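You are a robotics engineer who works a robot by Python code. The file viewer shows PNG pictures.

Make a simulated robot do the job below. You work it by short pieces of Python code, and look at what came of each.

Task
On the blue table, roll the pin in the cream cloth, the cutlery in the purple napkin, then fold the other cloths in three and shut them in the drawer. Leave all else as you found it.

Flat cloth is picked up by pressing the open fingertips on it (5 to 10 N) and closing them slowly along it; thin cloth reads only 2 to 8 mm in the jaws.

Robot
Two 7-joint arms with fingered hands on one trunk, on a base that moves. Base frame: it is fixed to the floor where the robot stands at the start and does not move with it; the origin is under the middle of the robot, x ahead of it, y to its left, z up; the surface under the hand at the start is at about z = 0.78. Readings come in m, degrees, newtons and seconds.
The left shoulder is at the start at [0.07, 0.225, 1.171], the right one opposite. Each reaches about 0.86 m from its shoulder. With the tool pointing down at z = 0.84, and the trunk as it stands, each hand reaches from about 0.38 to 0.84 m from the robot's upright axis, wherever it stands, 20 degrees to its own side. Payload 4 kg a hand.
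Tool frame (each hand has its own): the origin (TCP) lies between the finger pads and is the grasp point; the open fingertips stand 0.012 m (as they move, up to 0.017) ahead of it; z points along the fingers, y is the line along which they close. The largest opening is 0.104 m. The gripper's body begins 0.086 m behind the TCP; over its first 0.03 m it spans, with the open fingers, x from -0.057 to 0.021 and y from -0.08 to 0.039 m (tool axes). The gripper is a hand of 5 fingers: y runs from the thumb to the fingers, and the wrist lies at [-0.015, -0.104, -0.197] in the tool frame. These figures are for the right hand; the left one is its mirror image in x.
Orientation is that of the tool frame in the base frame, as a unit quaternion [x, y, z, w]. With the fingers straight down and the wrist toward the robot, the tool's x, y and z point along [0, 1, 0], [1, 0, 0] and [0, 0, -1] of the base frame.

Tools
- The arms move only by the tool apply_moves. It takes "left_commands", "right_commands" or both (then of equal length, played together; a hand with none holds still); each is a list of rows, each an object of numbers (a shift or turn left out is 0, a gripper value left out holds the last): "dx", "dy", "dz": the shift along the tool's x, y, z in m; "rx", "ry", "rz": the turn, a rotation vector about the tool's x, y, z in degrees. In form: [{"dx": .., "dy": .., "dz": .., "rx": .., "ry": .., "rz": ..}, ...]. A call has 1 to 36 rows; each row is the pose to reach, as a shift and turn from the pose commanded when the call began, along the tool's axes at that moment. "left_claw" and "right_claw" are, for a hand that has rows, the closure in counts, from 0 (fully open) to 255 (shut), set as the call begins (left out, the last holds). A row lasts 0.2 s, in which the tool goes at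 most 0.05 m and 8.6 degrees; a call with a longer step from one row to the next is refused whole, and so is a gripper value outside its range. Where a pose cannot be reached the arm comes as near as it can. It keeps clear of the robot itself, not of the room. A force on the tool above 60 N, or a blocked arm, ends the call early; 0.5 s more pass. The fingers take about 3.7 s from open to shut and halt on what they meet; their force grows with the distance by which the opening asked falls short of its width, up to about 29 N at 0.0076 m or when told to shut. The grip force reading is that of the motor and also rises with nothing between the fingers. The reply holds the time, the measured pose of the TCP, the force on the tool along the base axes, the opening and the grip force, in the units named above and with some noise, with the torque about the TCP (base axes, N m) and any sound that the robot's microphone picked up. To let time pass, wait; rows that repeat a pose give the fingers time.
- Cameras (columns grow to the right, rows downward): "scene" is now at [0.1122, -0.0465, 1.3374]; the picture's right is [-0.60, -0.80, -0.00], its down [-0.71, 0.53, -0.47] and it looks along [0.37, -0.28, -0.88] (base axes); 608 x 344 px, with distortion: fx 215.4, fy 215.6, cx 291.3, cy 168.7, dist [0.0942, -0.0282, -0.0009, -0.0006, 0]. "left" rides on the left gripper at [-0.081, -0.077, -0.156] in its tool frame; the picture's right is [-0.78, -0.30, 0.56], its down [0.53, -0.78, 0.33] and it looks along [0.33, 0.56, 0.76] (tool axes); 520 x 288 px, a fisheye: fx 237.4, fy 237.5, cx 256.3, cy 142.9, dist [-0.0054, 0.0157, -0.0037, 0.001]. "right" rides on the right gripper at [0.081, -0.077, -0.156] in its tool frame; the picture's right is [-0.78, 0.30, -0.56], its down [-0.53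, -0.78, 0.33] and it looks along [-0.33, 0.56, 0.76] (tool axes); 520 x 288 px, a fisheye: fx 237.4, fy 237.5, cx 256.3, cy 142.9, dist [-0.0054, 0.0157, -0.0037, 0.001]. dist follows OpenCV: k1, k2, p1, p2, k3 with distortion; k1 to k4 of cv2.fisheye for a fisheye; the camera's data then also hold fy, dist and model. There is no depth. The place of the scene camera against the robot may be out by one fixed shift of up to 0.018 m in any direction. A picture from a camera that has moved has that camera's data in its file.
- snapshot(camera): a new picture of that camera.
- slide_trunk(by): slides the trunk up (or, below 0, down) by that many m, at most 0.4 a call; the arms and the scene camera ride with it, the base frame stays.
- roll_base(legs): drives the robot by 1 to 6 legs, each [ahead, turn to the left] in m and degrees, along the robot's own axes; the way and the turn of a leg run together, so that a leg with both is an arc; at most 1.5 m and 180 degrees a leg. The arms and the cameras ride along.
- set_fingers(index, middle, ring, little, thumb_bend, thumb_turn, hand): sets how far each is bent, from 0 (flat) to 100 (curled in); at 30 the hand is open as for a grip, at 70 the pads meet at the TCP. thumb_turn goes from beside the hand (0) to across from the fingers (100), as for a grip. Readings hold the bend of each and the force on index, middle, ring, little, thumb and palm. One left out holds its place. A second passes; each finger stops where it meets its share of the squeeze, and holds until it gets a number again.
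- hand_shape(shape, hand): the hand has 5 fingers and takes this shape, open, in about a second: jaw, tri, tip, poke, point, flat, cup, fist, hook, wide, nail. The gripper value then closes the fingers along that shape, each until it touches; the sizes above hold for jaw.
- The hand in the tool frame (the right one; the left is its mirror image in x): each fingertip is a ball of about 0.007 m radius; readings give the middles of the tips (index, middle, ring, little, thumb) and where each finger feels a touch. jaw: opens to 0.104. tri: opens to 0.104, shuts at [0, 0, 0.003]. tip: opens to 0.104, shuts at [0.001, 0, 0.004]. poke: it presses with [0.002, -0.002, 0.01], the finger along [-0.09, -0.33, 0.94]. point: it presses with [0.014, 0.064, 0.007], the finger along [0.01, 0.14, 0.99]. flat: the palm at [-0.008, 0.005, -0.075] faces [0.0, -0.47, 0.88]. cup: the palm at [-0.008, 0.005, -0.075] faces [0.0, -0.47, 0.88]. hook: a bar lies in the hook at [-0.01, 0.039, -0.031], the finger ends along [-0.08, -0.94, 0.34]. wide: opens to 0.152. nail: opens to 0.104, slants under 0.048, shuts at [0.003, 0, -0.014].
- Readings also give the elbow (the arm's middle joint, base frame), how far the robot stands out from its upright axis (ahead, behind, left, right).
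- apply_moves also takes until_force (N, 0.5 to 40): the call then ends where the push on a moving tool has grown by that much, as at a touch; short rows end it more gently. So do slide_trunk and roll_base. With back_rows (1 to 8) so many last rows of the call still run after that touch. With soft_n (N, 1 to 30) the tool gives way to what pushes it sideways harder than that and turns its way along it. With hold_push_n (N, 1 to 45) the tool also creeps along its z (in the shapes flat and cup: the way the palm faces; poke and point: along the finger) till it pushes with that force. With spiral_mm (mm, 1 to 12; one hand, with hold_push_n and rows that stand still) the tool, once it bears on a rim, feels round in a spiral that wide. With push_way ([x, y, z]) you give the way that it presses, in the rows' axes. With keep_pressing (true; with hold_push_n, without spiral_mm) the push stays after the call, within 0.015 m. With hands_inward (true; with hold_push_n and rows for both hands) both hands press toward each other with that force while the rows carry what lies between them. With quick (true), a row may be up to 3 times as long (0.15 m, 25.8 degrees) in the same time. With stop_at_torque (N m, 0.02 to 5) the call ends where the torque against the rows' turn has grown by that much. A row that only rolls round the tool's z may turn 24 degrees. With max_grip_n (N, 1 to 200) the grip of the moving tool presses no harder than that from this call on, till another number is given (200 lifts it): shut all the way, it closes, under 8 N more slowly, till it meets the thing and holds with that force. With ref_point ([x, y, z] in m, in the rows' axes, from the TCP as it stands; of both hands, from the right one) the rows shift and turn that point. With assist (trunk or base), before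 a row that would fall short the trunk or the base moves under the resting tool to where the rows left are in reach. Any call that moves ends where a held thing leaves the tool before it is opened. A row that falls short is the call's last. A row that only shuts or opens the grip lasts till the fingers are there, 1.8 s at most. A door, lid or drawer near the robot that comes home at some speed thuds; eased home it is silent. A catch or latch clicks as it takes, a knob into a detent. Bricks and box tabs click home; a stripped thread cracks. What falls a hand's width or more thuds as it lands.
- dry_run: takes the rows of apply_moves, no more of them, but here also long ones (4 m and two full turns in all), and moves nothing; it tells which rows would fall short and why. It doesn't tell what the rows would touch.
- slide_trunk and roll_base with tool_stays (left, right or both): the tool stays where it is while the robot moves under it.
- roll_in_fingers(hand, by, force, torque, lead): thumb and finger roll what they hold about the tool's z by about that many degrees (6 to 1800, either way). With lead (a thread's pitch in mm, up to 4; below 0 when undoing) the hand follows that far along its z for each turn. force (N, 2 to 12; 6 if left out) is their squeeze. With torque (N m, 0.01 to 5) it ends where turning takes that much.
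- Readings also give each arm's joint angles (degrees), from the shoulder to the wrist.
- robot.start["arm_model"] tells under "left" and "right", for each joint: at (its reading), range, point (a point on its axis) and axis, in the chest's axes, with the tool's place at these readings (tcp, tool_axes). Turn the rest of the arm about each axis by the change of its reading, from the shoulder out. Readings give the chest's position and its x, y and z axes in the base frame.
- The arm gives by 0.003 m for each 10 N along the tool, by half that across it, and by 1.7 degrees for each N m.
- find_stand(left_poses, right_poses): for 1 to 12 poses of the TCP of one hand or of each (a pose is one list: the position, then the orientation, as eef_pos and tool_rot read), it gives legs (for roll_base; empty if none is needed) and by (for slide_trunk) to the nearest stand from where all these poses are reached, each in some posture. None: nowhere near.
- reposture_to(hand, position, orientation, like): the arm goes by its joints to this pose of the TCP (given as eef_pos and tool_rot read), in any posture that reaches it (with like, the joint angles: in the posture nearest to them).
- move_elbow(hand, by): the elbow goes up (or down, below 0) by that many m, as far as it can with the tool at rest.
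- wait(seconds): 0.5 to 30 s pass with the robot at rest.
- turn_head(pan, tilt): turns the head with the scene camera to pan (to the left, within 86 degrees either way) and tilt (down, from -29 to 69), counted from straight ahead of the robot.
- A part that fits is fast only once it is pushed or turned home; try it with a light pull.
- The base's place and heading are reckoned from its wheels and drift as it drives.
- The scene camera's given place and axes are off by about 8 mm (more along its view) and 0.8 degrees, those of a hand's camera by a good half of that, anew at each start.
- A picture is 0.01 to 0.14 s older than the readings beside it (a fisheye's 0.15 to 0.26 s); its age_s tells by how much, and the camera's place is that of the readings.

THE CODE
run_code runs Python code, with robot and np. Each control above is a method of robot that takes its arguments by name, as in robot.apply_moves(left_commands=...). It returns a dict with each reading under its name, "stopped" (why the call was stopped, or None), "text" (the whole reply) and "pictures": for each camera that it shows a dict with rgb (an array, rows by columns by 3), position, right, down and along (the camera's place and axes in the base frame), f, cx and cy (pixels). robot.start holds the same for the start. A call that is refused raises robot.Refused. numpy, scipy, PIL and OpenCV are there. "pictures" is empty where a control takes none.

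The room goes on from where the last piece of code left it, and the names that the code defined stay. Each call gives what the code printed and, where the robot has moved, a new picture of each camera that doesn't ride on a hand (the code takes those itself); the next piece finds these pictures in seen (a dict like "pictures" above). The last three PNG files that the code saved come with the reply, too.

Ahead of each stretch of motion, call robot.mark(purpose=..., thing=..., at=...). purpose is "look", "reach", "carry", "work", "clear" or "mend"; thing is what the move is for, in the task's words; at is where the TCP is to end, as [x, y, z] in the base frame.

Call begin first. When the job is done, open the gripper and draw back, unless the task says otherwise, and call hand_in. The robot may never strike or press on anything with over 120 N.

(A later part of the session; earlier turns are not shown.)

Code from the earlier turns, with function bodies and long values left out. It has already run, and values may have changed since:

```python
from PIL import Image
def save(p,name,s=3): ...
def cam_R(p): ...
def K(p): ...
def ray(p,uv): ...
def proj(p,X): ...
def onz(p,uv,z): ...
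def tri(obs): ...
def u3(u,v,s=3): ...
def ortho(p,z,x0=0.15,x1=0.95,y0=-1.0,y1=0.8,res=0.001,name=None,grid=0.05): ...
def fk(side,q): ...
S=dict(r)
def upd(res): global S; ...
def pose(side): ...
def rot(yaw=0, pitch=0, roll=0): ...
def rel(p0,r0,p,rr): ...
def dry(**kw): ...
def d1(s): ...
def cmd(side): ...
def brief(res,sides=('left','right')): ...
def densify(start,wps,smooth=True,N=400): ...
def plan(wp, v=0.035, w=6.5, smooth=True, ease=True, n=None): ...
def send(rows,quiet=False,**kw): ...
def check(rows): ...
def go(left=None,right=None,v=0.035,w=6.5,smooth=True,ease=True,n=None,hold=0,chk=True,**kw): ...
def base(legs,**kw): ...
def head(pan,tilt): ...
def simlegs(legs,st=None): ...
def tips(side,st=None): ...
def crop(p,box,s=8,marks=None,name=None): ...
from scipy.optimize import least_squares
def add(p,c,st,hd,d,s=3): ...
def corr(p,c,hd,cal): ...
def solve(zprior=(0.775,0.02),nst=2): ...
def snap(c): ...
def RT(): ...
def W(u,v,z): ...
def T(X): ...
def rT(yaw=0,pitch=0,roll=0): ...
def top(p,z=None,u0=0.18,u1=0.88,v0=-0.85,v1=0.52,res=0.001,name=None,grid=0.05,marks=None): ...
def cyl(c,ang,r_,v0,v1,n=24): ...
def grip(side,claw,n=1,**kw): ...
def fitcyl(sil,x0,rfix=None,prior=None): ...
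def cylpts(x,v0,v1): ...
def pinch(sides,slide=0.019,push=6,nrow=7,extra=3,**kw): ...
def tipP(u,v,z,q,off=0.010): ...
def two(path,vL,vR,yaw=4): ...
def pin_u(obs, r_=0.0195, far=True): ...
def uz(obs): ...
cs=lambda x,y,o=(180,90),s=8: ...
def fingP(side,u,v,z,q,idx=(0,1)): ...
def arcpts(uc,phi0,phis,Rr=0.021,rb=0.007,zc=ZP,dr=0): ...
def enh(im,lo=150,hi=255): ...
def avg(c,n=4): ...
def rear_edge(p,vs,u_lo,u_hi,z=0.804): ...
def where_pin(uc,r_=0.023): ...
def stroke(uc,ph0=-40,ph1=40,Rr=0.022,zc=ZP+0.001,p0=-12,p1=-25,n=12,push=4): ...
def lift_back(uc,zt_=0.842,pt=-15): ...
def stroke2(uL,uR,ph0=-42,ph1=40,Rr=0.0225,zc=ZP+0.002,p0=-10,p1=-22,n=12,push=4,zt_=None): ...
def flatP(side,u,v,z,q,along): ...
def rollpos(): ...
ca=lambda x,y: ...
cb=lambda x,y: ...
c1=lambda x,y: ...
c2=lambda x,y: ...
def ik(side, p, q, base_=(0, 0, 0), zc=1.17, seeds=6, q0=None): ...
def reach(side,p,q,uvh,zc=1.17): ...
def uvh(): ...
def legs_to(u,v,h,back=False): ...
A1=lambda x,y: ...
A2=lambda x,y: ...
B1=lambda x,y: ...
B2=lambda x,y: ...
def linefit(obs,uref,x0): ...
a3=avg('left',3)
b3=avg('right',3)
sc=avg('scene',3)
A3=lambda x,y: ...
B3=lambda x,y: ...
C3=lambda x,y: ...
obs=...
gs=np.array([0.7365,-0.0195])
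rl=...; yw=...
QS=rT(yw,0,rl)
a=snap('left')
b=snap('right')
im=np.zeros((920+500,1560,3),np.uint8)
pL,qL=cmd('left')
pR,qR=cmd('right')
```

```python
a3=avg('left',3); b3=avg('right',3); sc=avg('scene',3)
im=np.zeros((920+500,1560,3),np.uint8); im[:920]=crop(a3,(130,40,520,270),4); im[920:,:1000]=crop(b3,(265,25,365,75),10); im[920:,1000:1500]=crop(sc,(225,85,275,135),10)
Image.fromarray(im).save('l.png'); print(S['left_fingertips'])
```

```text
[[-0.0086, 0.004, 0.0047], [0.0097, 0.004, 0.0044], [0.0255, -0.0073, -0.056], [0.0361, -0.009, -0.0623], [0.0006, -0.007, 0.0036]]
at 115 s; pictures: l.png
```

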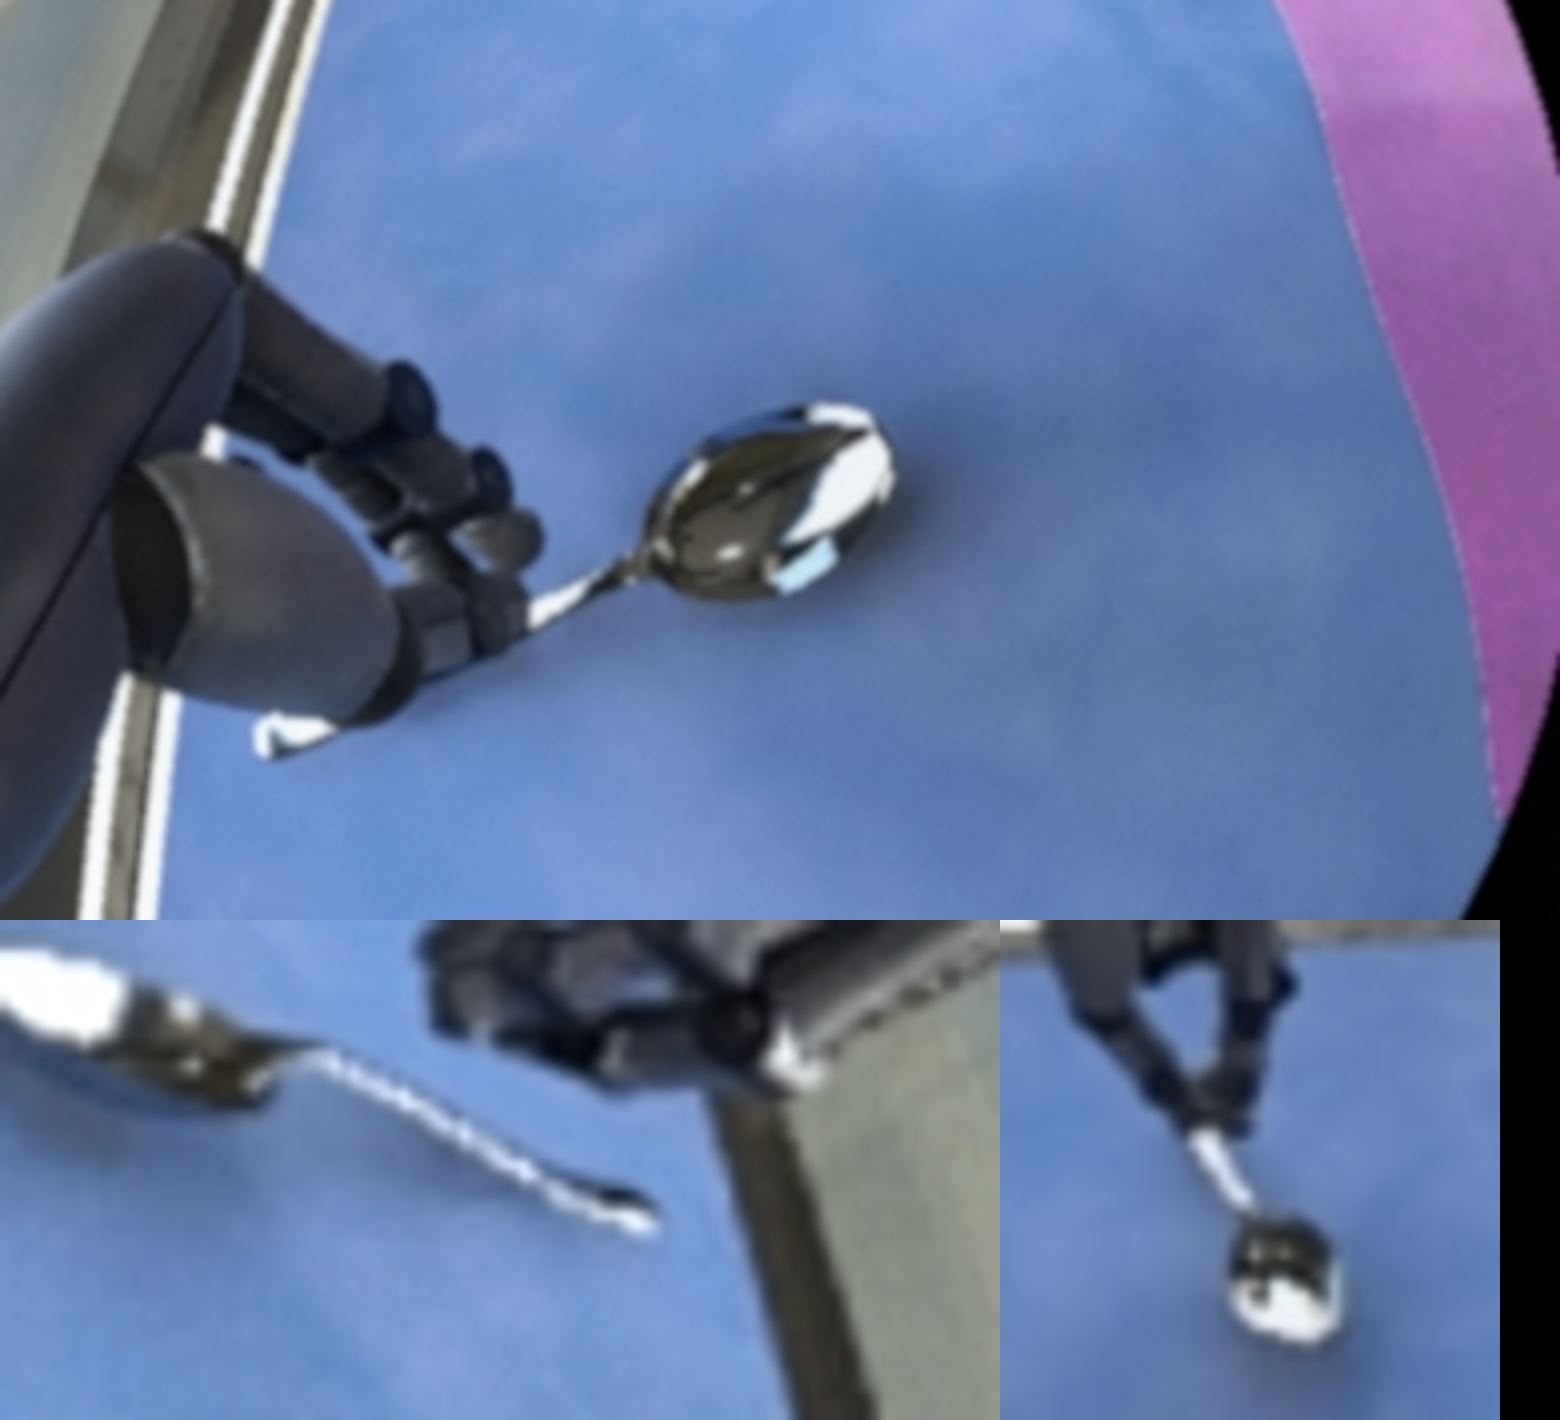

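```python
A3=lambda x,y:(a3,cs(x,y,(130,40),4)); B3=lambda x,y:(b3,cs(x,y-920,(265,25),10)); C3=lambda x,y:(sc,cs(x-1000,y-920,(225,85),10))
for k,o in dict(neck=[A3(625,570),B3(295,1052),C3(1252,1215)],end=[A3(258,742),B3(657,1218)]).items():
    X,e=tri(o); print(k,T(X),np.round(e,4))
obs=[A3(600,582),A3(570,598),A3(535,614),A3(320,730),B3(345,1068),B3(400,1100),B3(460,1135),B3(520,1168),C3(1238,1195),C3(1220,1165),C3(1203,1138)]
x,res_=linefit(obs,0.7405,[-0.02,0.79,0.3,0]); print(x,res_,np.degrees(np.arctan(x[2])))
```

```text
neck [ 0.7167 -0.0268  0.793 ] [0.0006 0.0019 0.0014]
end [0.8347 0.017  0.7794] [0.0015 0.0015]
[-0.0166  0.7905  0.3868 -0.206 ] [ 0.0002  0.0001 -0.0006  0.0003  0.0001 -0.0001 -0.0002  0.0002  0.0006 -0.0001 -0.0005] 21.145140658004863
at 115 s; pictures: none, as the robot has not moved
```

```python
robot.mark(purpose='carry',thing='fork',at=list(W(0.338,-0.082,0.794)))
go(right=[(W(0.56,-0.25,0.835),rT(55)),(W(0.39,-0.11,0.83),rT(12)),(W(0.338,-0.082,0.803),rT(0))],v=0.025,w=5)
print(S['right_elbow'],S['right_joint angles'])
b=avg('right',3); sc=snap('scene')
kw=dict(u0=0.24,u1=0.44,v0=-0.24,v1=0.08,res=0.0004,grid=0.01)
Image.fromarray(np.vstack([np.hstack([top(b,z=0.782,**kw),top(b,z=0.80,**kw)]),np.hstack([top(sc,z=0.782,**kw),top(sc,z=0.80,**kw)])])).save('t.png'); save(b,'r.png')
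```

```text
t=119.1 stopped=None
 right pos=[0.3473, -0.03, 0.8029] F=[0.3, -1.1, 0.5] open=0.0007 grip=9.1 ff=[4.6, 5.3, 0.0, 0.0, 9.8, 0.0]
 NOTE: right joints allow a turn about the tool's z of: [70.0, -270.0]
[0.306, -0.361, 0.944] [46.6, 10.2, -92.0, 121.1, 9.6, -103.5, 86.6]
at 119 s; pictures: scene, t.png, r.png
```

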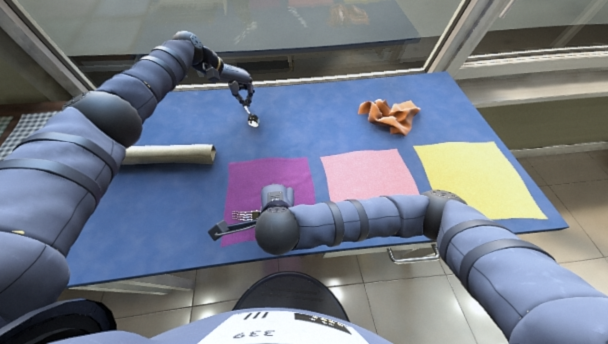

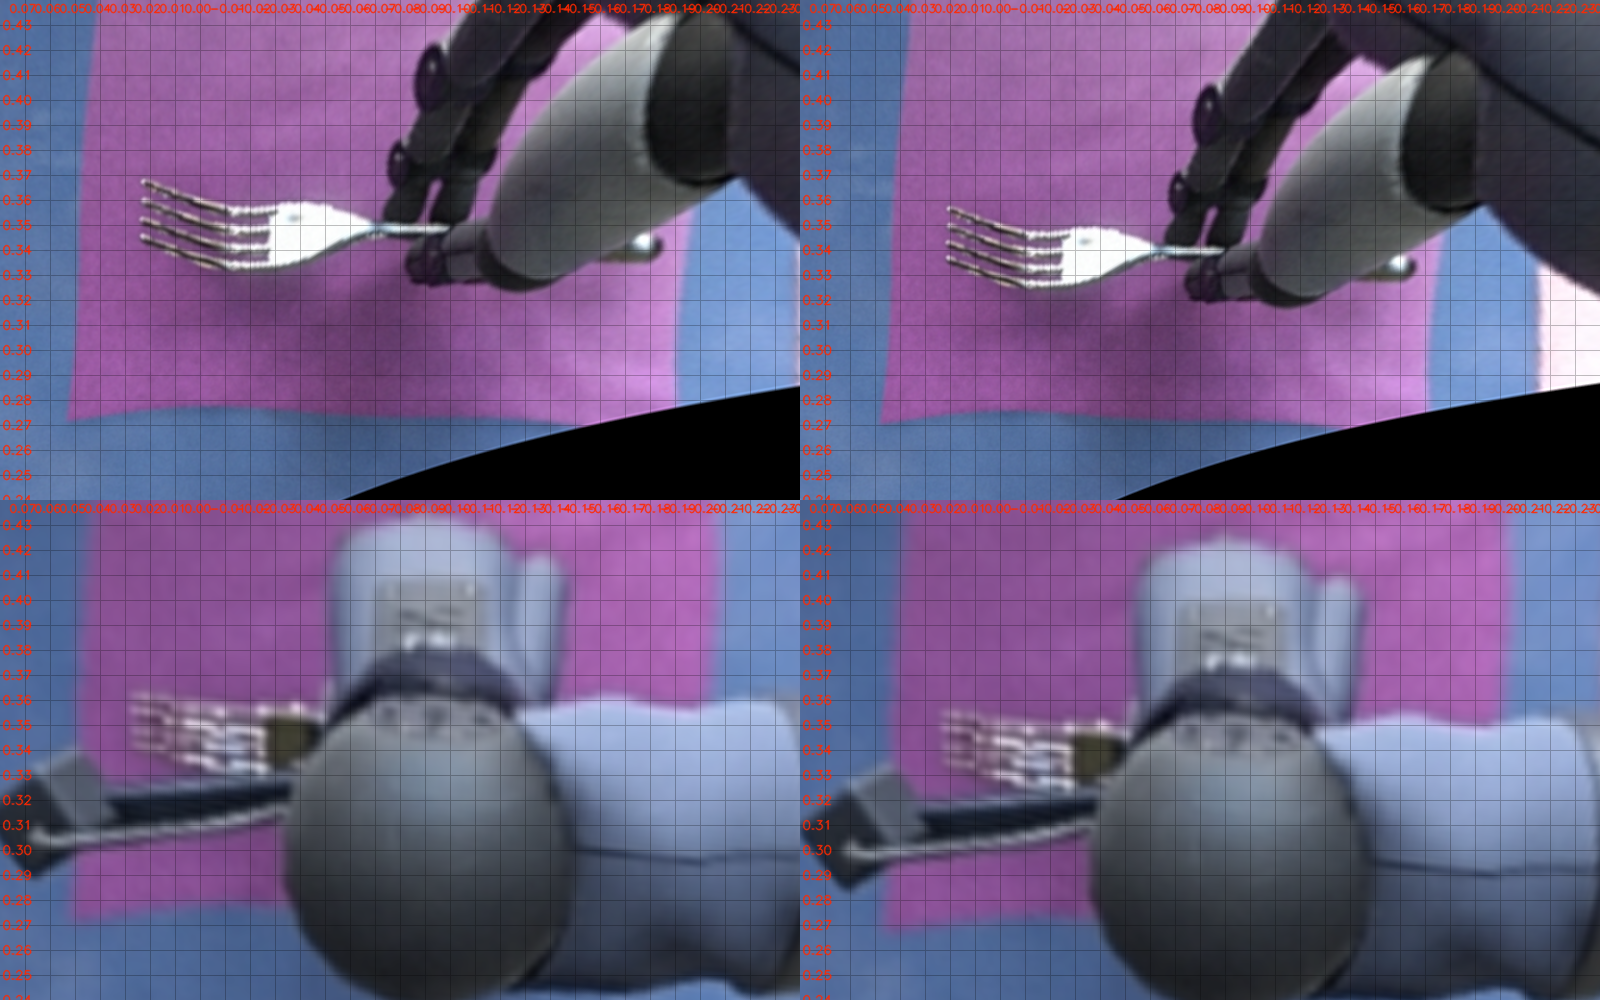

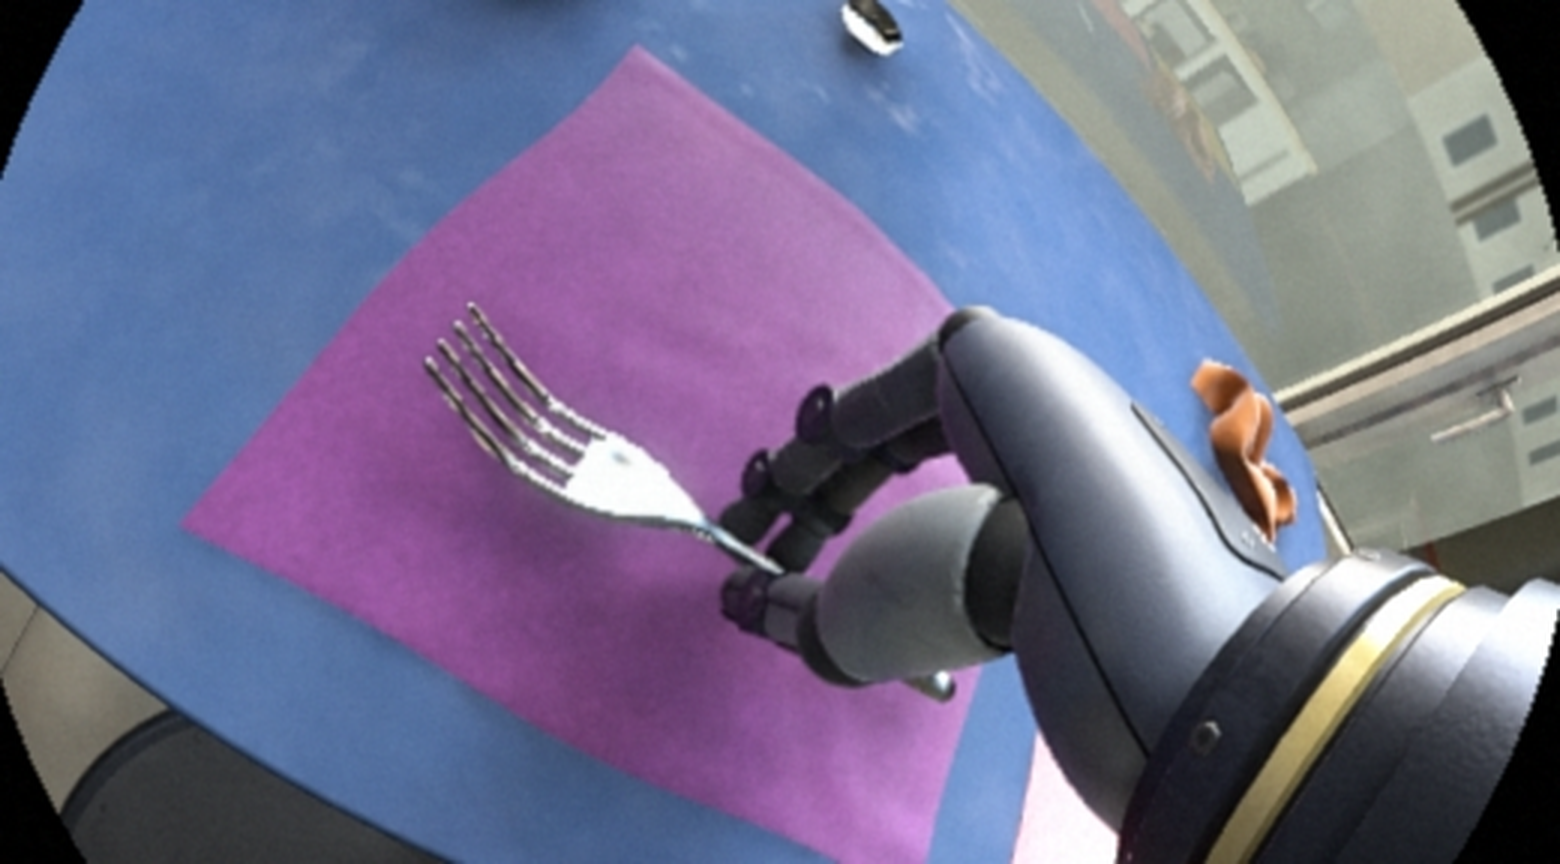

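```python
go(right=[(W(0.344,-0.077,0.7985),rT(0)),(W(0.344,-0.077,0.7947),rT(0))],v=0.005,ease=False)
robot.mark(purpose='clear',thing='fork',at=list(W(0.36,-0.24,0.87)))
grip('right',200,n=3)
go(right=[(W(0.344,-0.078,0.825),rT(0)),(W(0.37,-0.22,0.87),rT(5))],v=0.03,quiet=True)
robot.mark(purpose='mend',thing='spoon',at=list(W(0.757,-0.010,0.793)))
base([[0,-11]],tool_stays='both'); print(uvh())
a3=avg('left',3); sc=avg('scene',3)
im=np.zeros((920,1560,3),np.uint8); im[:920]=crop(a3,(130,40,520,270),4)
Image.fromarray(im).save('l.png')
```

```text
t=120.1 stopped=None
 right pos=[0.3518, -0.0243, 0.7946] F=[-0.2, -1.1, 0.1] open=0.0007 grip=9.1 ff=[4.6, 5.4, 0.1, 0.1, 9.8, 0.0]
 NOTE: right joints allow a turn about the tool's z of: [20.0, -260.0]
t=122.0 stopped=None
 right pos=[0.352, -0.024, 0.7946] F=[-0.3, -1.1, 0.8] open=0.0218 grip=0.1 ff=[0.0, 0.0, 0.0, 0.0, 0.1, 0.0]
 NOTE: right joints allow a turn about the tool's z of: [20.0, -260.0]
t=126.7 stopped=None
 left pos=[0.7306, 0.0927, 0.8265] F=[-0.4, 1.5, 0.3] open=0.0000 grip=3.0 ff=[0.0, 0.0, 0.1, 0.1, 0.1, 0.0]
 right pos=[0.3994, -0.1626, 0.8699] F=[-0.4, -1.8, 0.6] open=0.0218 grip=0.1 ff=[0.1, 0.0, 0.0, 0.1, 0.0, 0.0]
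[0.007, -0.0829, -13.7]
[ -0.0056  -0.083  -22.4   ]
at 127 s; pictures: scene, l.png
```

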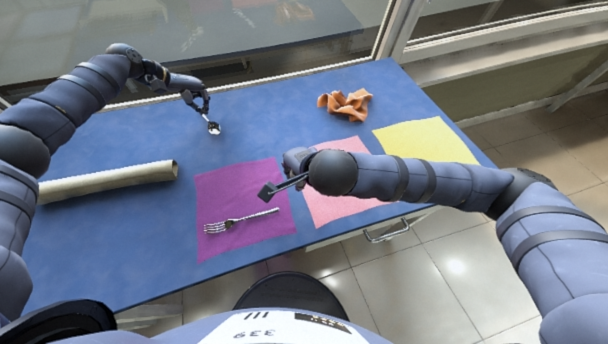

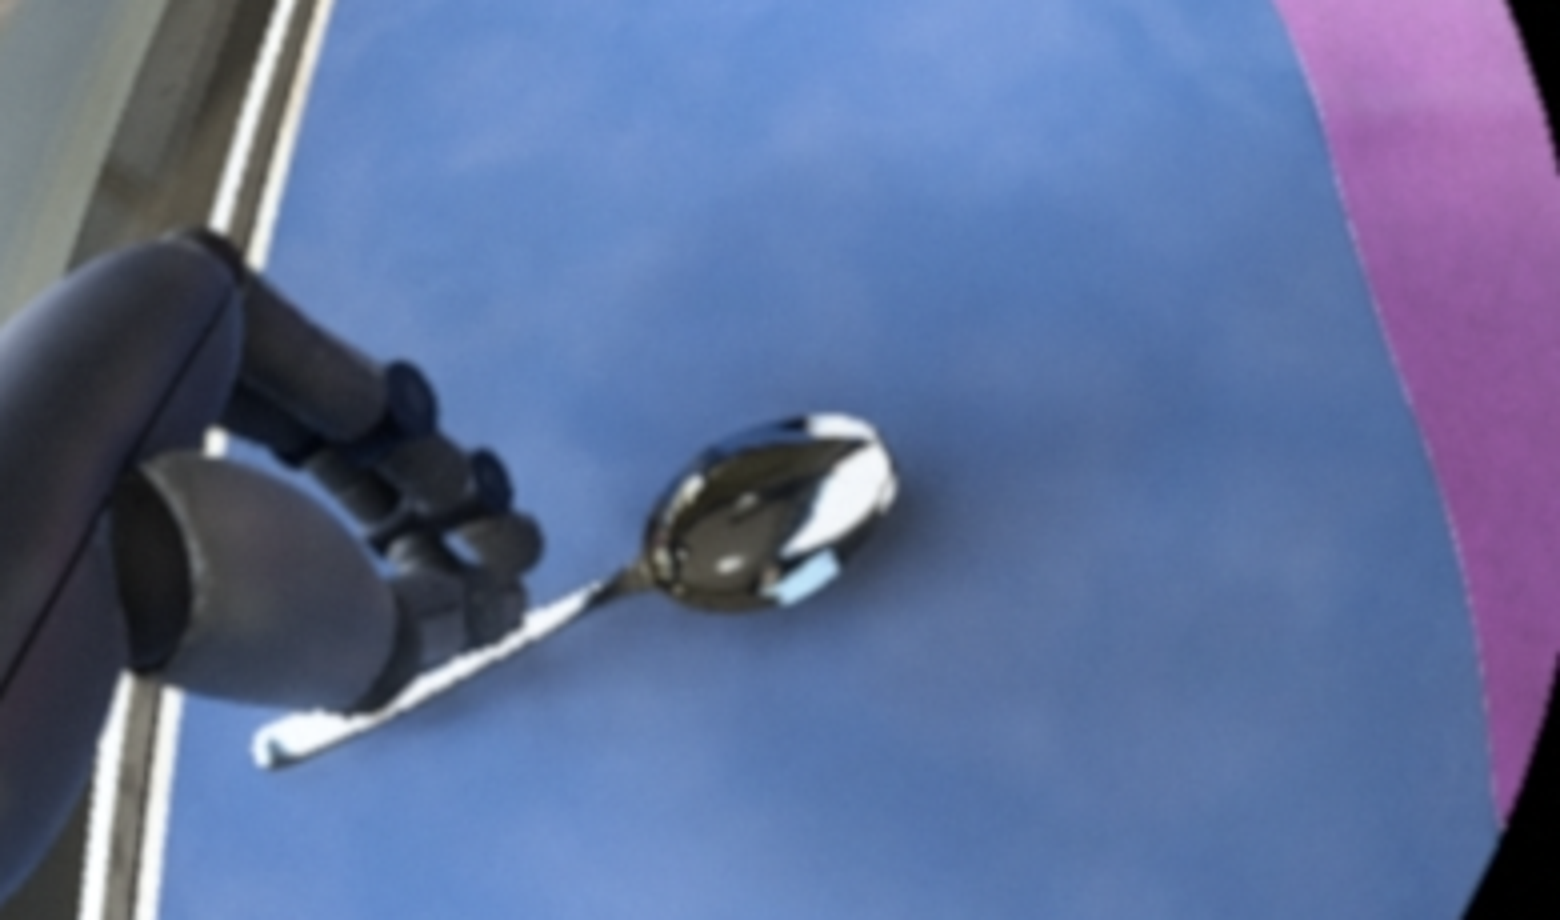

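```python
A3=lambda x,y:cs(x,y,(130,40),4)
Pn=T(onz(a3,[A3(625,580)],0.793))[0]; Pe=T(onz(a3,[A3(257,752)],0.781))[0]; Pm=T(onz(a3,[A3(480,657)],0.788))[0]
print(Pn,Pm,Pe); d=(Pe-Pn)[:2]; d/=np.linalg.norm(d); ang=np.degrees(np.arctan2(d[1],d[0])); gs=Pn[:2]+d*0.040; print(ang,gs)
QS=rT(ang-90,1,-5)
go(left=[(W(*gs,0.815),QS),(W(*gs,0.806),QS)],left_claw=178,v=0.008,w=3)
go(left=[(W(*gs,0.7928),QS)],v=0.005,ease=False,hold=2)
print(T(tips('left')))
a=snap('left'); crop(a,(130,40,520,270),4,None,'l.png');
```

```text
[ 0.7162 -0.0257  0.793 ] [ 0.7554 -0.0095  0.788 ] [0.8317 0.0186 0.781 ]
20.97186247738643 [ 0.7536 -0.0114]
t=128.6 stopped=None
 left pos=[0.7466, 0.1028, 0.8057] F=[0.0, 0.9, -0.6] open=0.0326 grip=0.0 ff=[0.0, 0.0, 0.0, 0.0, 0.0, 0.0]
 NOTE: left joints allow a turn about the tool's z of: [10.0, -140.0]
t=129.7 stopped=None
 left pos=[0.7465, 0.1028, 0.7926] F=[-0.5, 0.7, -2.0] open=0.0326 grip=0.0 ff=[0.1, 0.1, 0.0, 0.1, 0.0, 0.1]
 NOTE: left joints allow a turn about the tool's z of: [0.0, -140.0]
[[ 0.7534 -0.0361  0.7902]
 [ 0.7695 -0.0296  0.7884]
 [ 0.778   0.0072  0.8442]
 [ 0.7885  0.0117  0.8511]
 [ 0.7444  0.0103  0.7896]]
at 130 s; pictures: scene, l.png
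```

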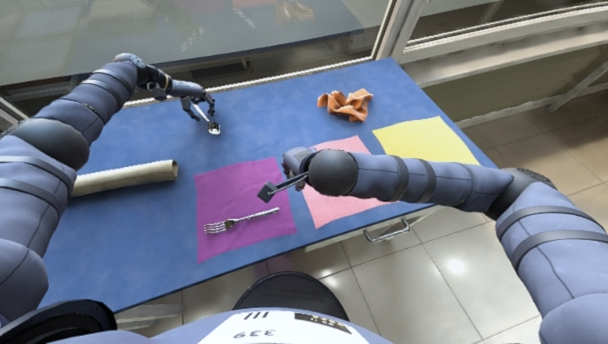

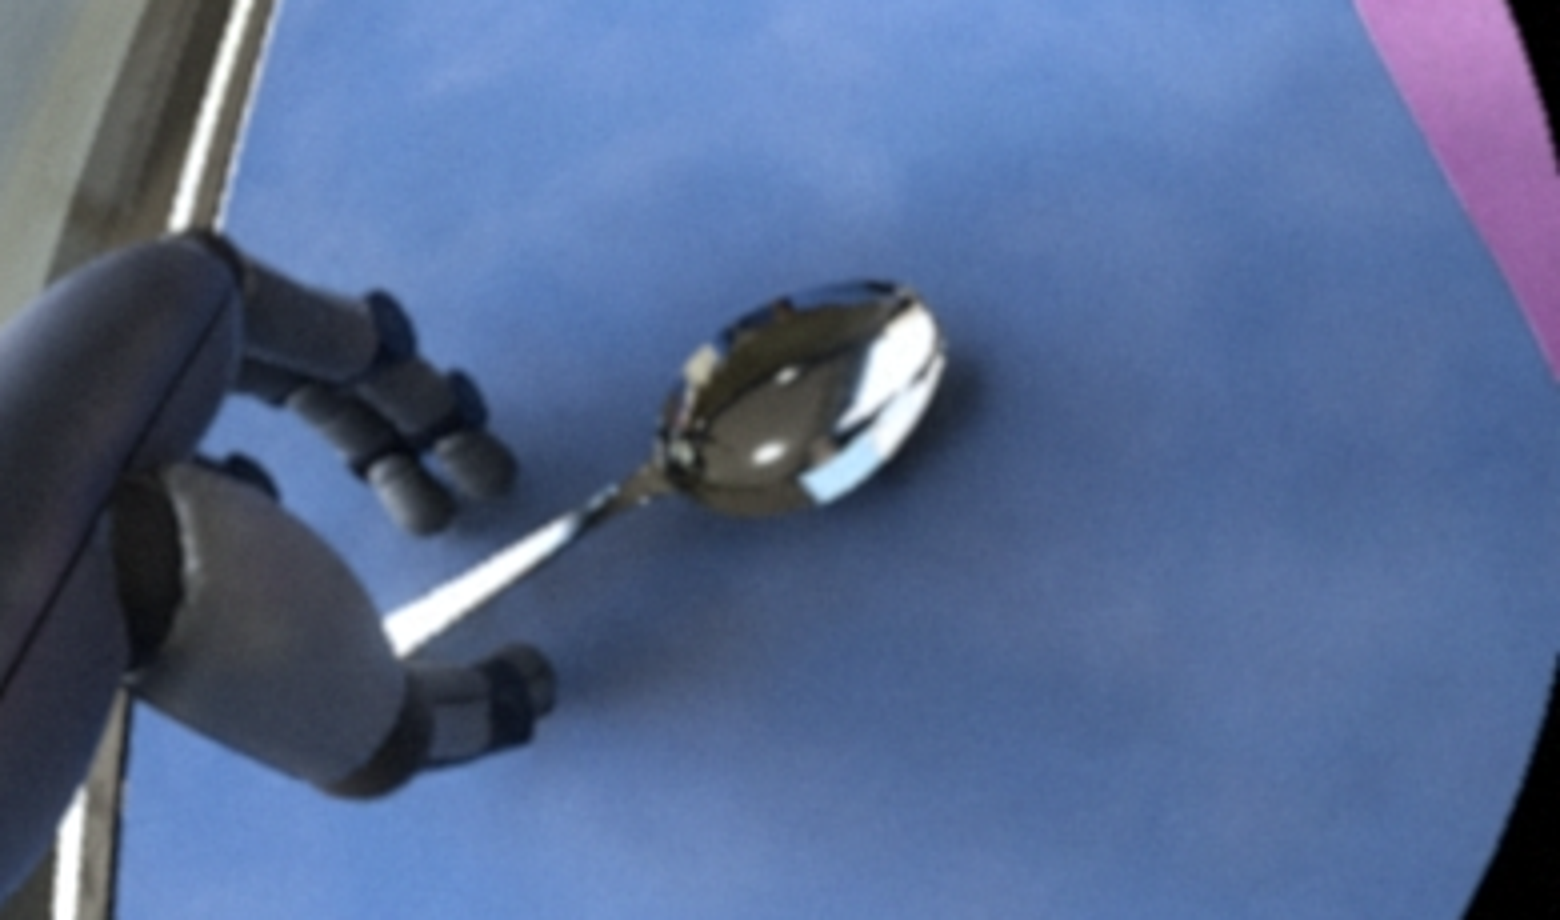

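```python
send({'left':[(W(*gs,0.7920),QS)]*5},left_claw=255,max_grip_n=9)
print(S['left_fingertips'])
if S['left_finger forces'][4]>3:
    robot.mark(purpose='carry',thing='spoon',at=list(W(0.37,-0.075,0.795)))
    send({'left':[(W(*gs,z),QS) for z in (0.794,0.798,0.804,0.81,0.814)]})
a=snap('left'); crop(a,(130,40,520,270),4,None,'l.png');
```

```text
t=132.6 stopped=None
 left pos=[0.7463, 0.1024, 0.7915] F=[-0.8, -0.9, -0.6] open=0.0005 grip=9.5 ff=[0.0, 0.0, 0.0, 0.0, 0.1, 0.1]
 NOTE: left joints allow a turn about the tool's z of: [0.0, -140.0]
[[-0.0087, 0.0037, 0.004], [0.0091, 0.0031, 0.0017], [0.0247, -0.0072, -0.0581], [0.0363, -0.0081, -0.0648], [0.0004, -0.0052, 0.0015]]
at 133 s; pictures: scene, l.png
```

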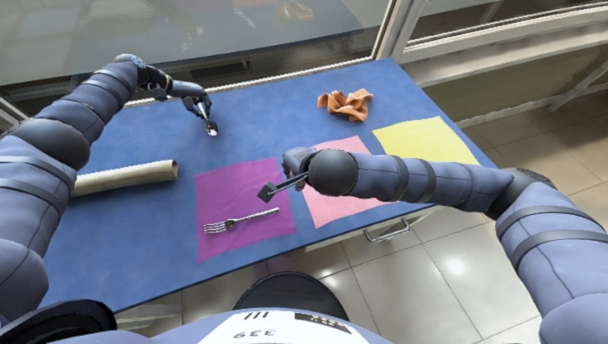

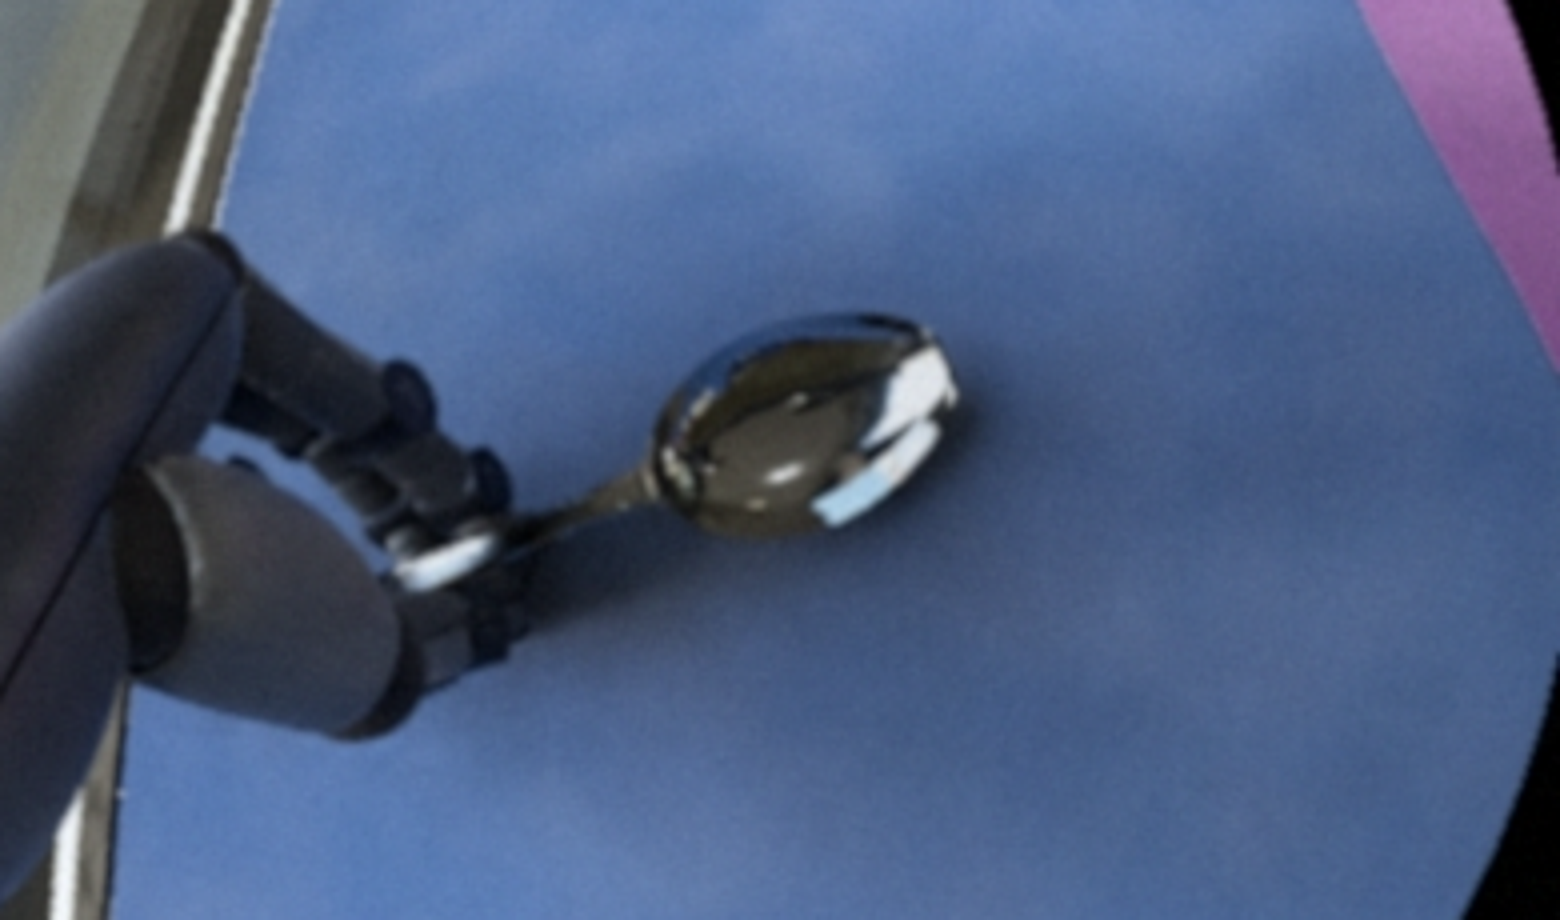

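```python
robot.mark(purpose='mend',thing='spoon',at=list(W(0.69,-0.037,0.796)))
send({'left':[(W(*gs,0.7920),QS)]*3},left_claw=105)
QS=rT(-72,1,0)
go(left=[(W(*(gs-d*0.01),0.812),rT(-70,1,-3)),(W(*(gs-d*0.069),0.822),QS)],v=0.02,quiet=True)
a3=avg('left',3); sc=avg('scene',3); b3=avg('right',3)
im=np.zeros((920+500,1560,3),np.uint8); im[:920]=crop(a3,(130,40,520,270),4); im[920:,:1000]=crop(b3,(220,0,320,50),10); im[920:,1000:1500]=crop(sc,(185,92,235,142),10)
Image.fromarray(im).save('l.png')
```

```text
t=134.4 stopped=None
 left pos=[0.7463, 0.1023, 0.7923] F=[-0.6, 0.8, -0.1] open=0.0608 grip=0.0 ff=[0.0, 1.2, 0.0, 0.0, 0.0, 0.1]
 NOTE: left joints allow a turn about the tool's z of: [0.0, -140.0]
at 136 s; pictures: scene, l.png
```

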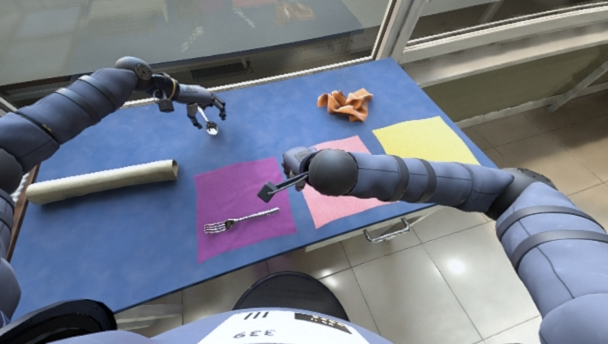

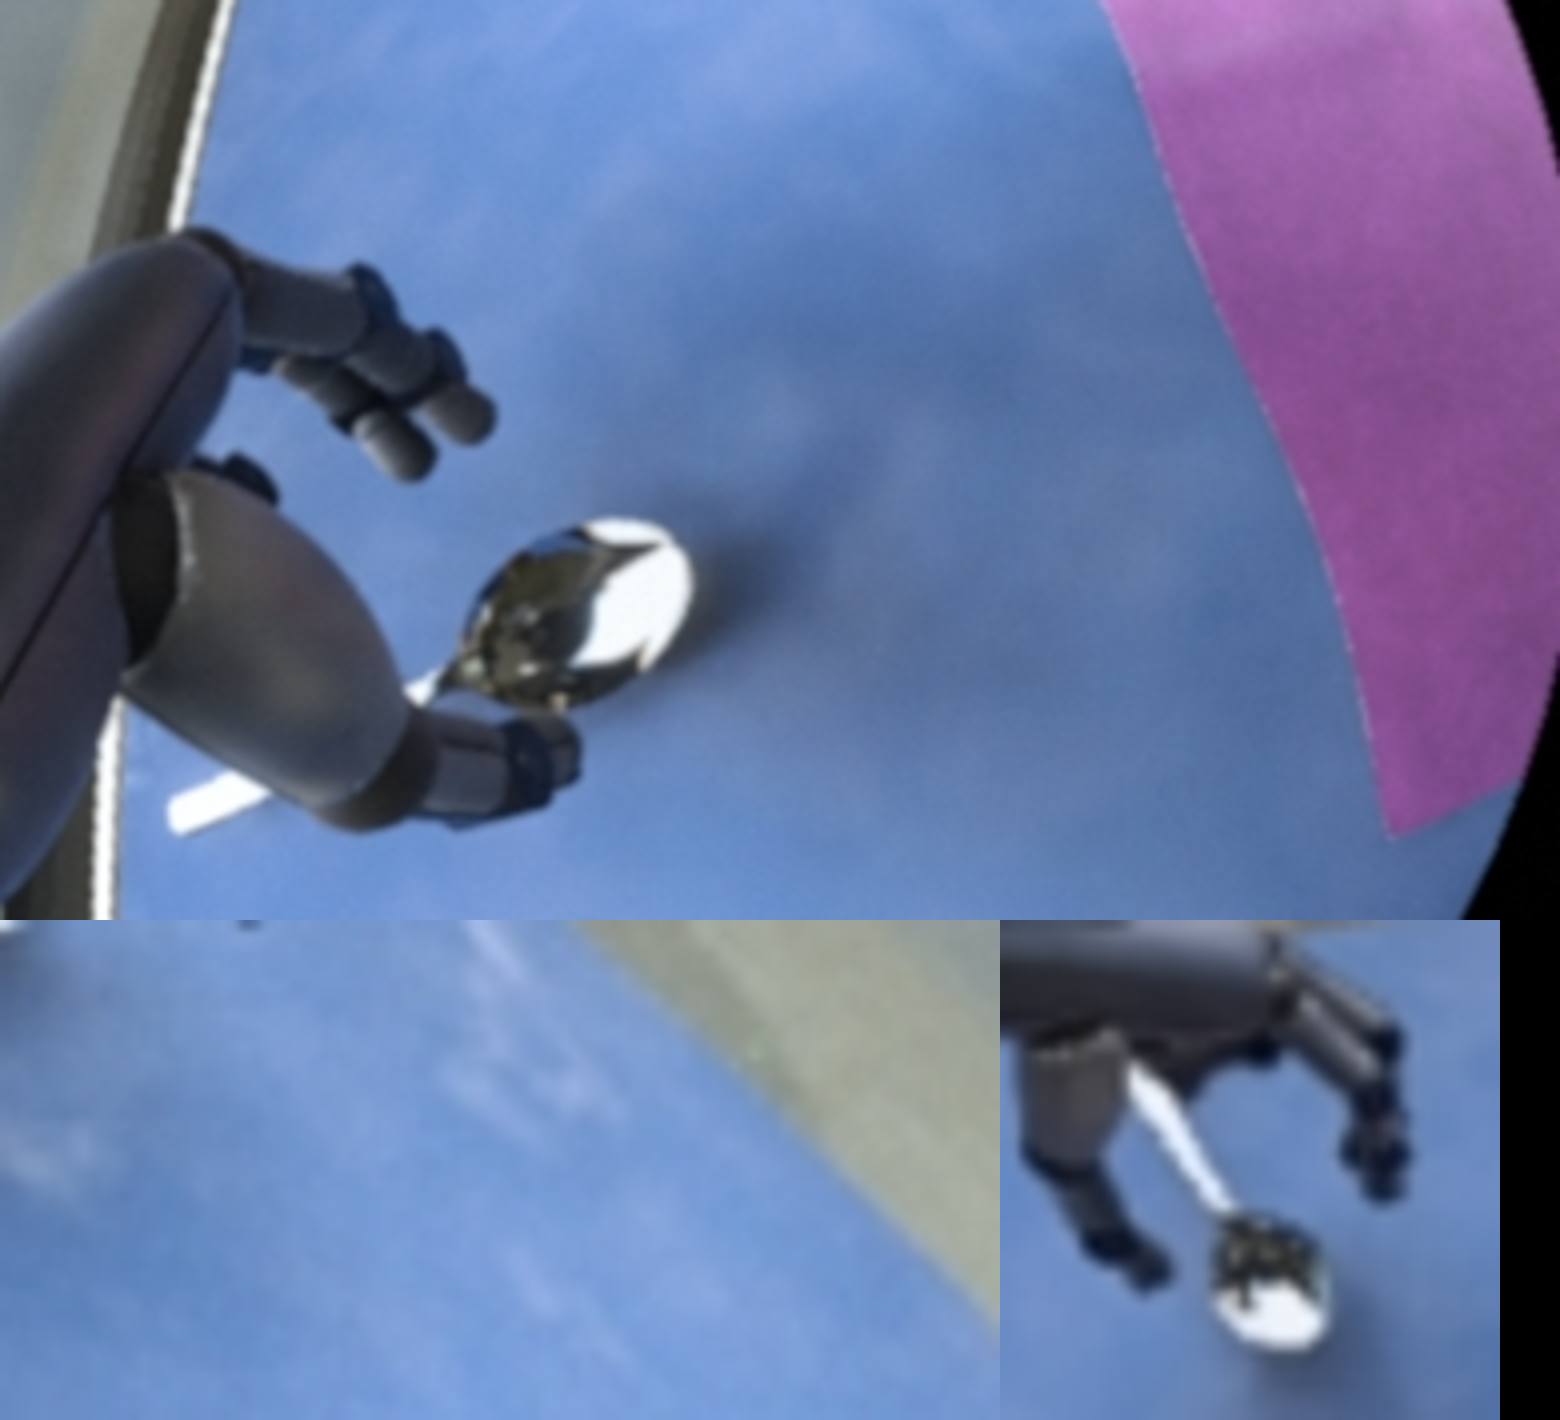

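```python
LA=[cs(x,y,(130,40),4) for x,y in [(620,518),(660,528),(690,575),(680,625),(640,672),(590,698),(530,706),(485,697),(466,637),(495,580),(550,535)]]
LC=[cs(x-1000,y-920,(185,92),10) for x,y in [(1245,1212),(1290,1222),(1320,1260),(1330,1305),(1315,1343),(1283,1352),(1240,1338),(1215,1305),(1210,1255)]]
def f(x):
    out=[]
    for p,L,w,g in((a3,LA,1,0),(sc,LC,0.5,0.001)):
        P=T(onz(p,L,x[2]))[:,:2]-x[:2]; c,s_=np.cos(x[3]),np.sin(x[3]); e=np.c_[P@[c,s_]/(x[4]+g),P@[-s_,c]/(x[5]+g)]
        out+=list((np.linalg.norm(e,axis=1)-1)*0.02*w)
    return out
s=least_squares(f,[0.69,-0.037,0.793,0.36,0.03,0.02]); print(s.x,np.degrees(s.x[3]),np.abs(s.fun).max())
Pe=T(onz(a3,[cs(172,818,(130,40),4)],0.781))[0]; print(Pe,np.degrees(np.arctan2(*(Pe[:2]-s.x[:2])[::-1])))
for z in (0.791,0.793,0.795): print(z,T(onz(a3,LA,z))[:,:2].mean(0))
print(S['left_fingertips'])
```

```text
[ 0.6774 -0.0311  0.7999  0.2119  0.0293  0.0189] 12.143163343197529 0.0014557894047163634
[0.8349 0.0107 0.781 ] 14.863319449374007
0.791 [ 0.6801 -0.0328]
0.793 [ 0.6791 -0.0323]
0.795 [ 0.678  -0.0317]
[[-0.008, 0.0368, 0.0052], [0.009, 0.0384, 0.0045], [0.025, -0.0071, -0.0545], [0.0357, -0.0081, -0.0623], [0.0, -0.0396, 0.0026]]
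at 136 s; pictures: none, as the robot has not moved
```

```python
gs=np.array([0.6805,-0.0315]); QS=rT(-76,2,0)
go(left=[(W(*gs,0.812),QS),(W(*gs,0.7962),QS)],v=0.01,w=3)
grip('left',255,n=4,max_grip_n=13)
print(S['left_fingertips'])
a=snap('left'); A=crop(a,(130,40,520,270),4)
if S['left_finger forces'][4]>3:
    robot.mark(purpose='carry',thing='spoon',at=list(W(0.37,-0.14,0.797)))
    send({'left':[(W(*gs,z),QS) for z in (0.798,0.802,0.807,0.812,0.816)]})
    print(S['left_fingertips'])
a=snap('left'); Image.fromarray(np.vstack([A,crop(a,(130,40,520,270),4)])).save('l.png')
```

```text
t=137.2 stopped=None
 left pos=[0.677, 0.0716, 0.7959] F=[0.2, 1.5, -0.3] open=0.0608 grip=0.1 ff=[0.1, 0.0, 0.0, 0.0, 0.1, 0.1]
 NOTE: left joints allow a turn about the tool's z of: [50.0, -200.0]
t=140.6 stopped=None
 left pos=[0.6772, 0.0705, 0.7992] F=[-1.0, -1.3, 4.0] open=0.0014 grip=12.6 ff=[6.3, 5.1, 0.1, 0.0, 12.7, 0.0]
 NOTE: left joints allow a turn about the tool's z of: [50.0, -200.0]
[[-0.0091, -0.0022, 0.0033], [0.0112, -0.0002, 0.0028], [0.0252, -0.0068, -0.0634], [0.0365, -0.0067, -0.0684], [0.0001, -0.0141, 0.0025]]
t=142.1 stopped=None
 left pos=[0.6769, 0.0711, 0.8156] F=[0.3, 0.2, -1.0] open=0.0000 grip=12.8 ff=[5.5, 4.1, 0.0, 0.1, 9.8, 0.1]
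 NOTE: left joints allow a turn about the tool's z of: [60.0, -200.0]
[[-0.0088, -0.0015, 0.0025], [0.0092, -0.0012, 0.0018], [0.0243, -0.0035, -0.0662], [0.0373, -0.0055, -0.0698], [0.0001, -0.0141, 0.0025]]
at 142 s; pictures: scene, l.png
```

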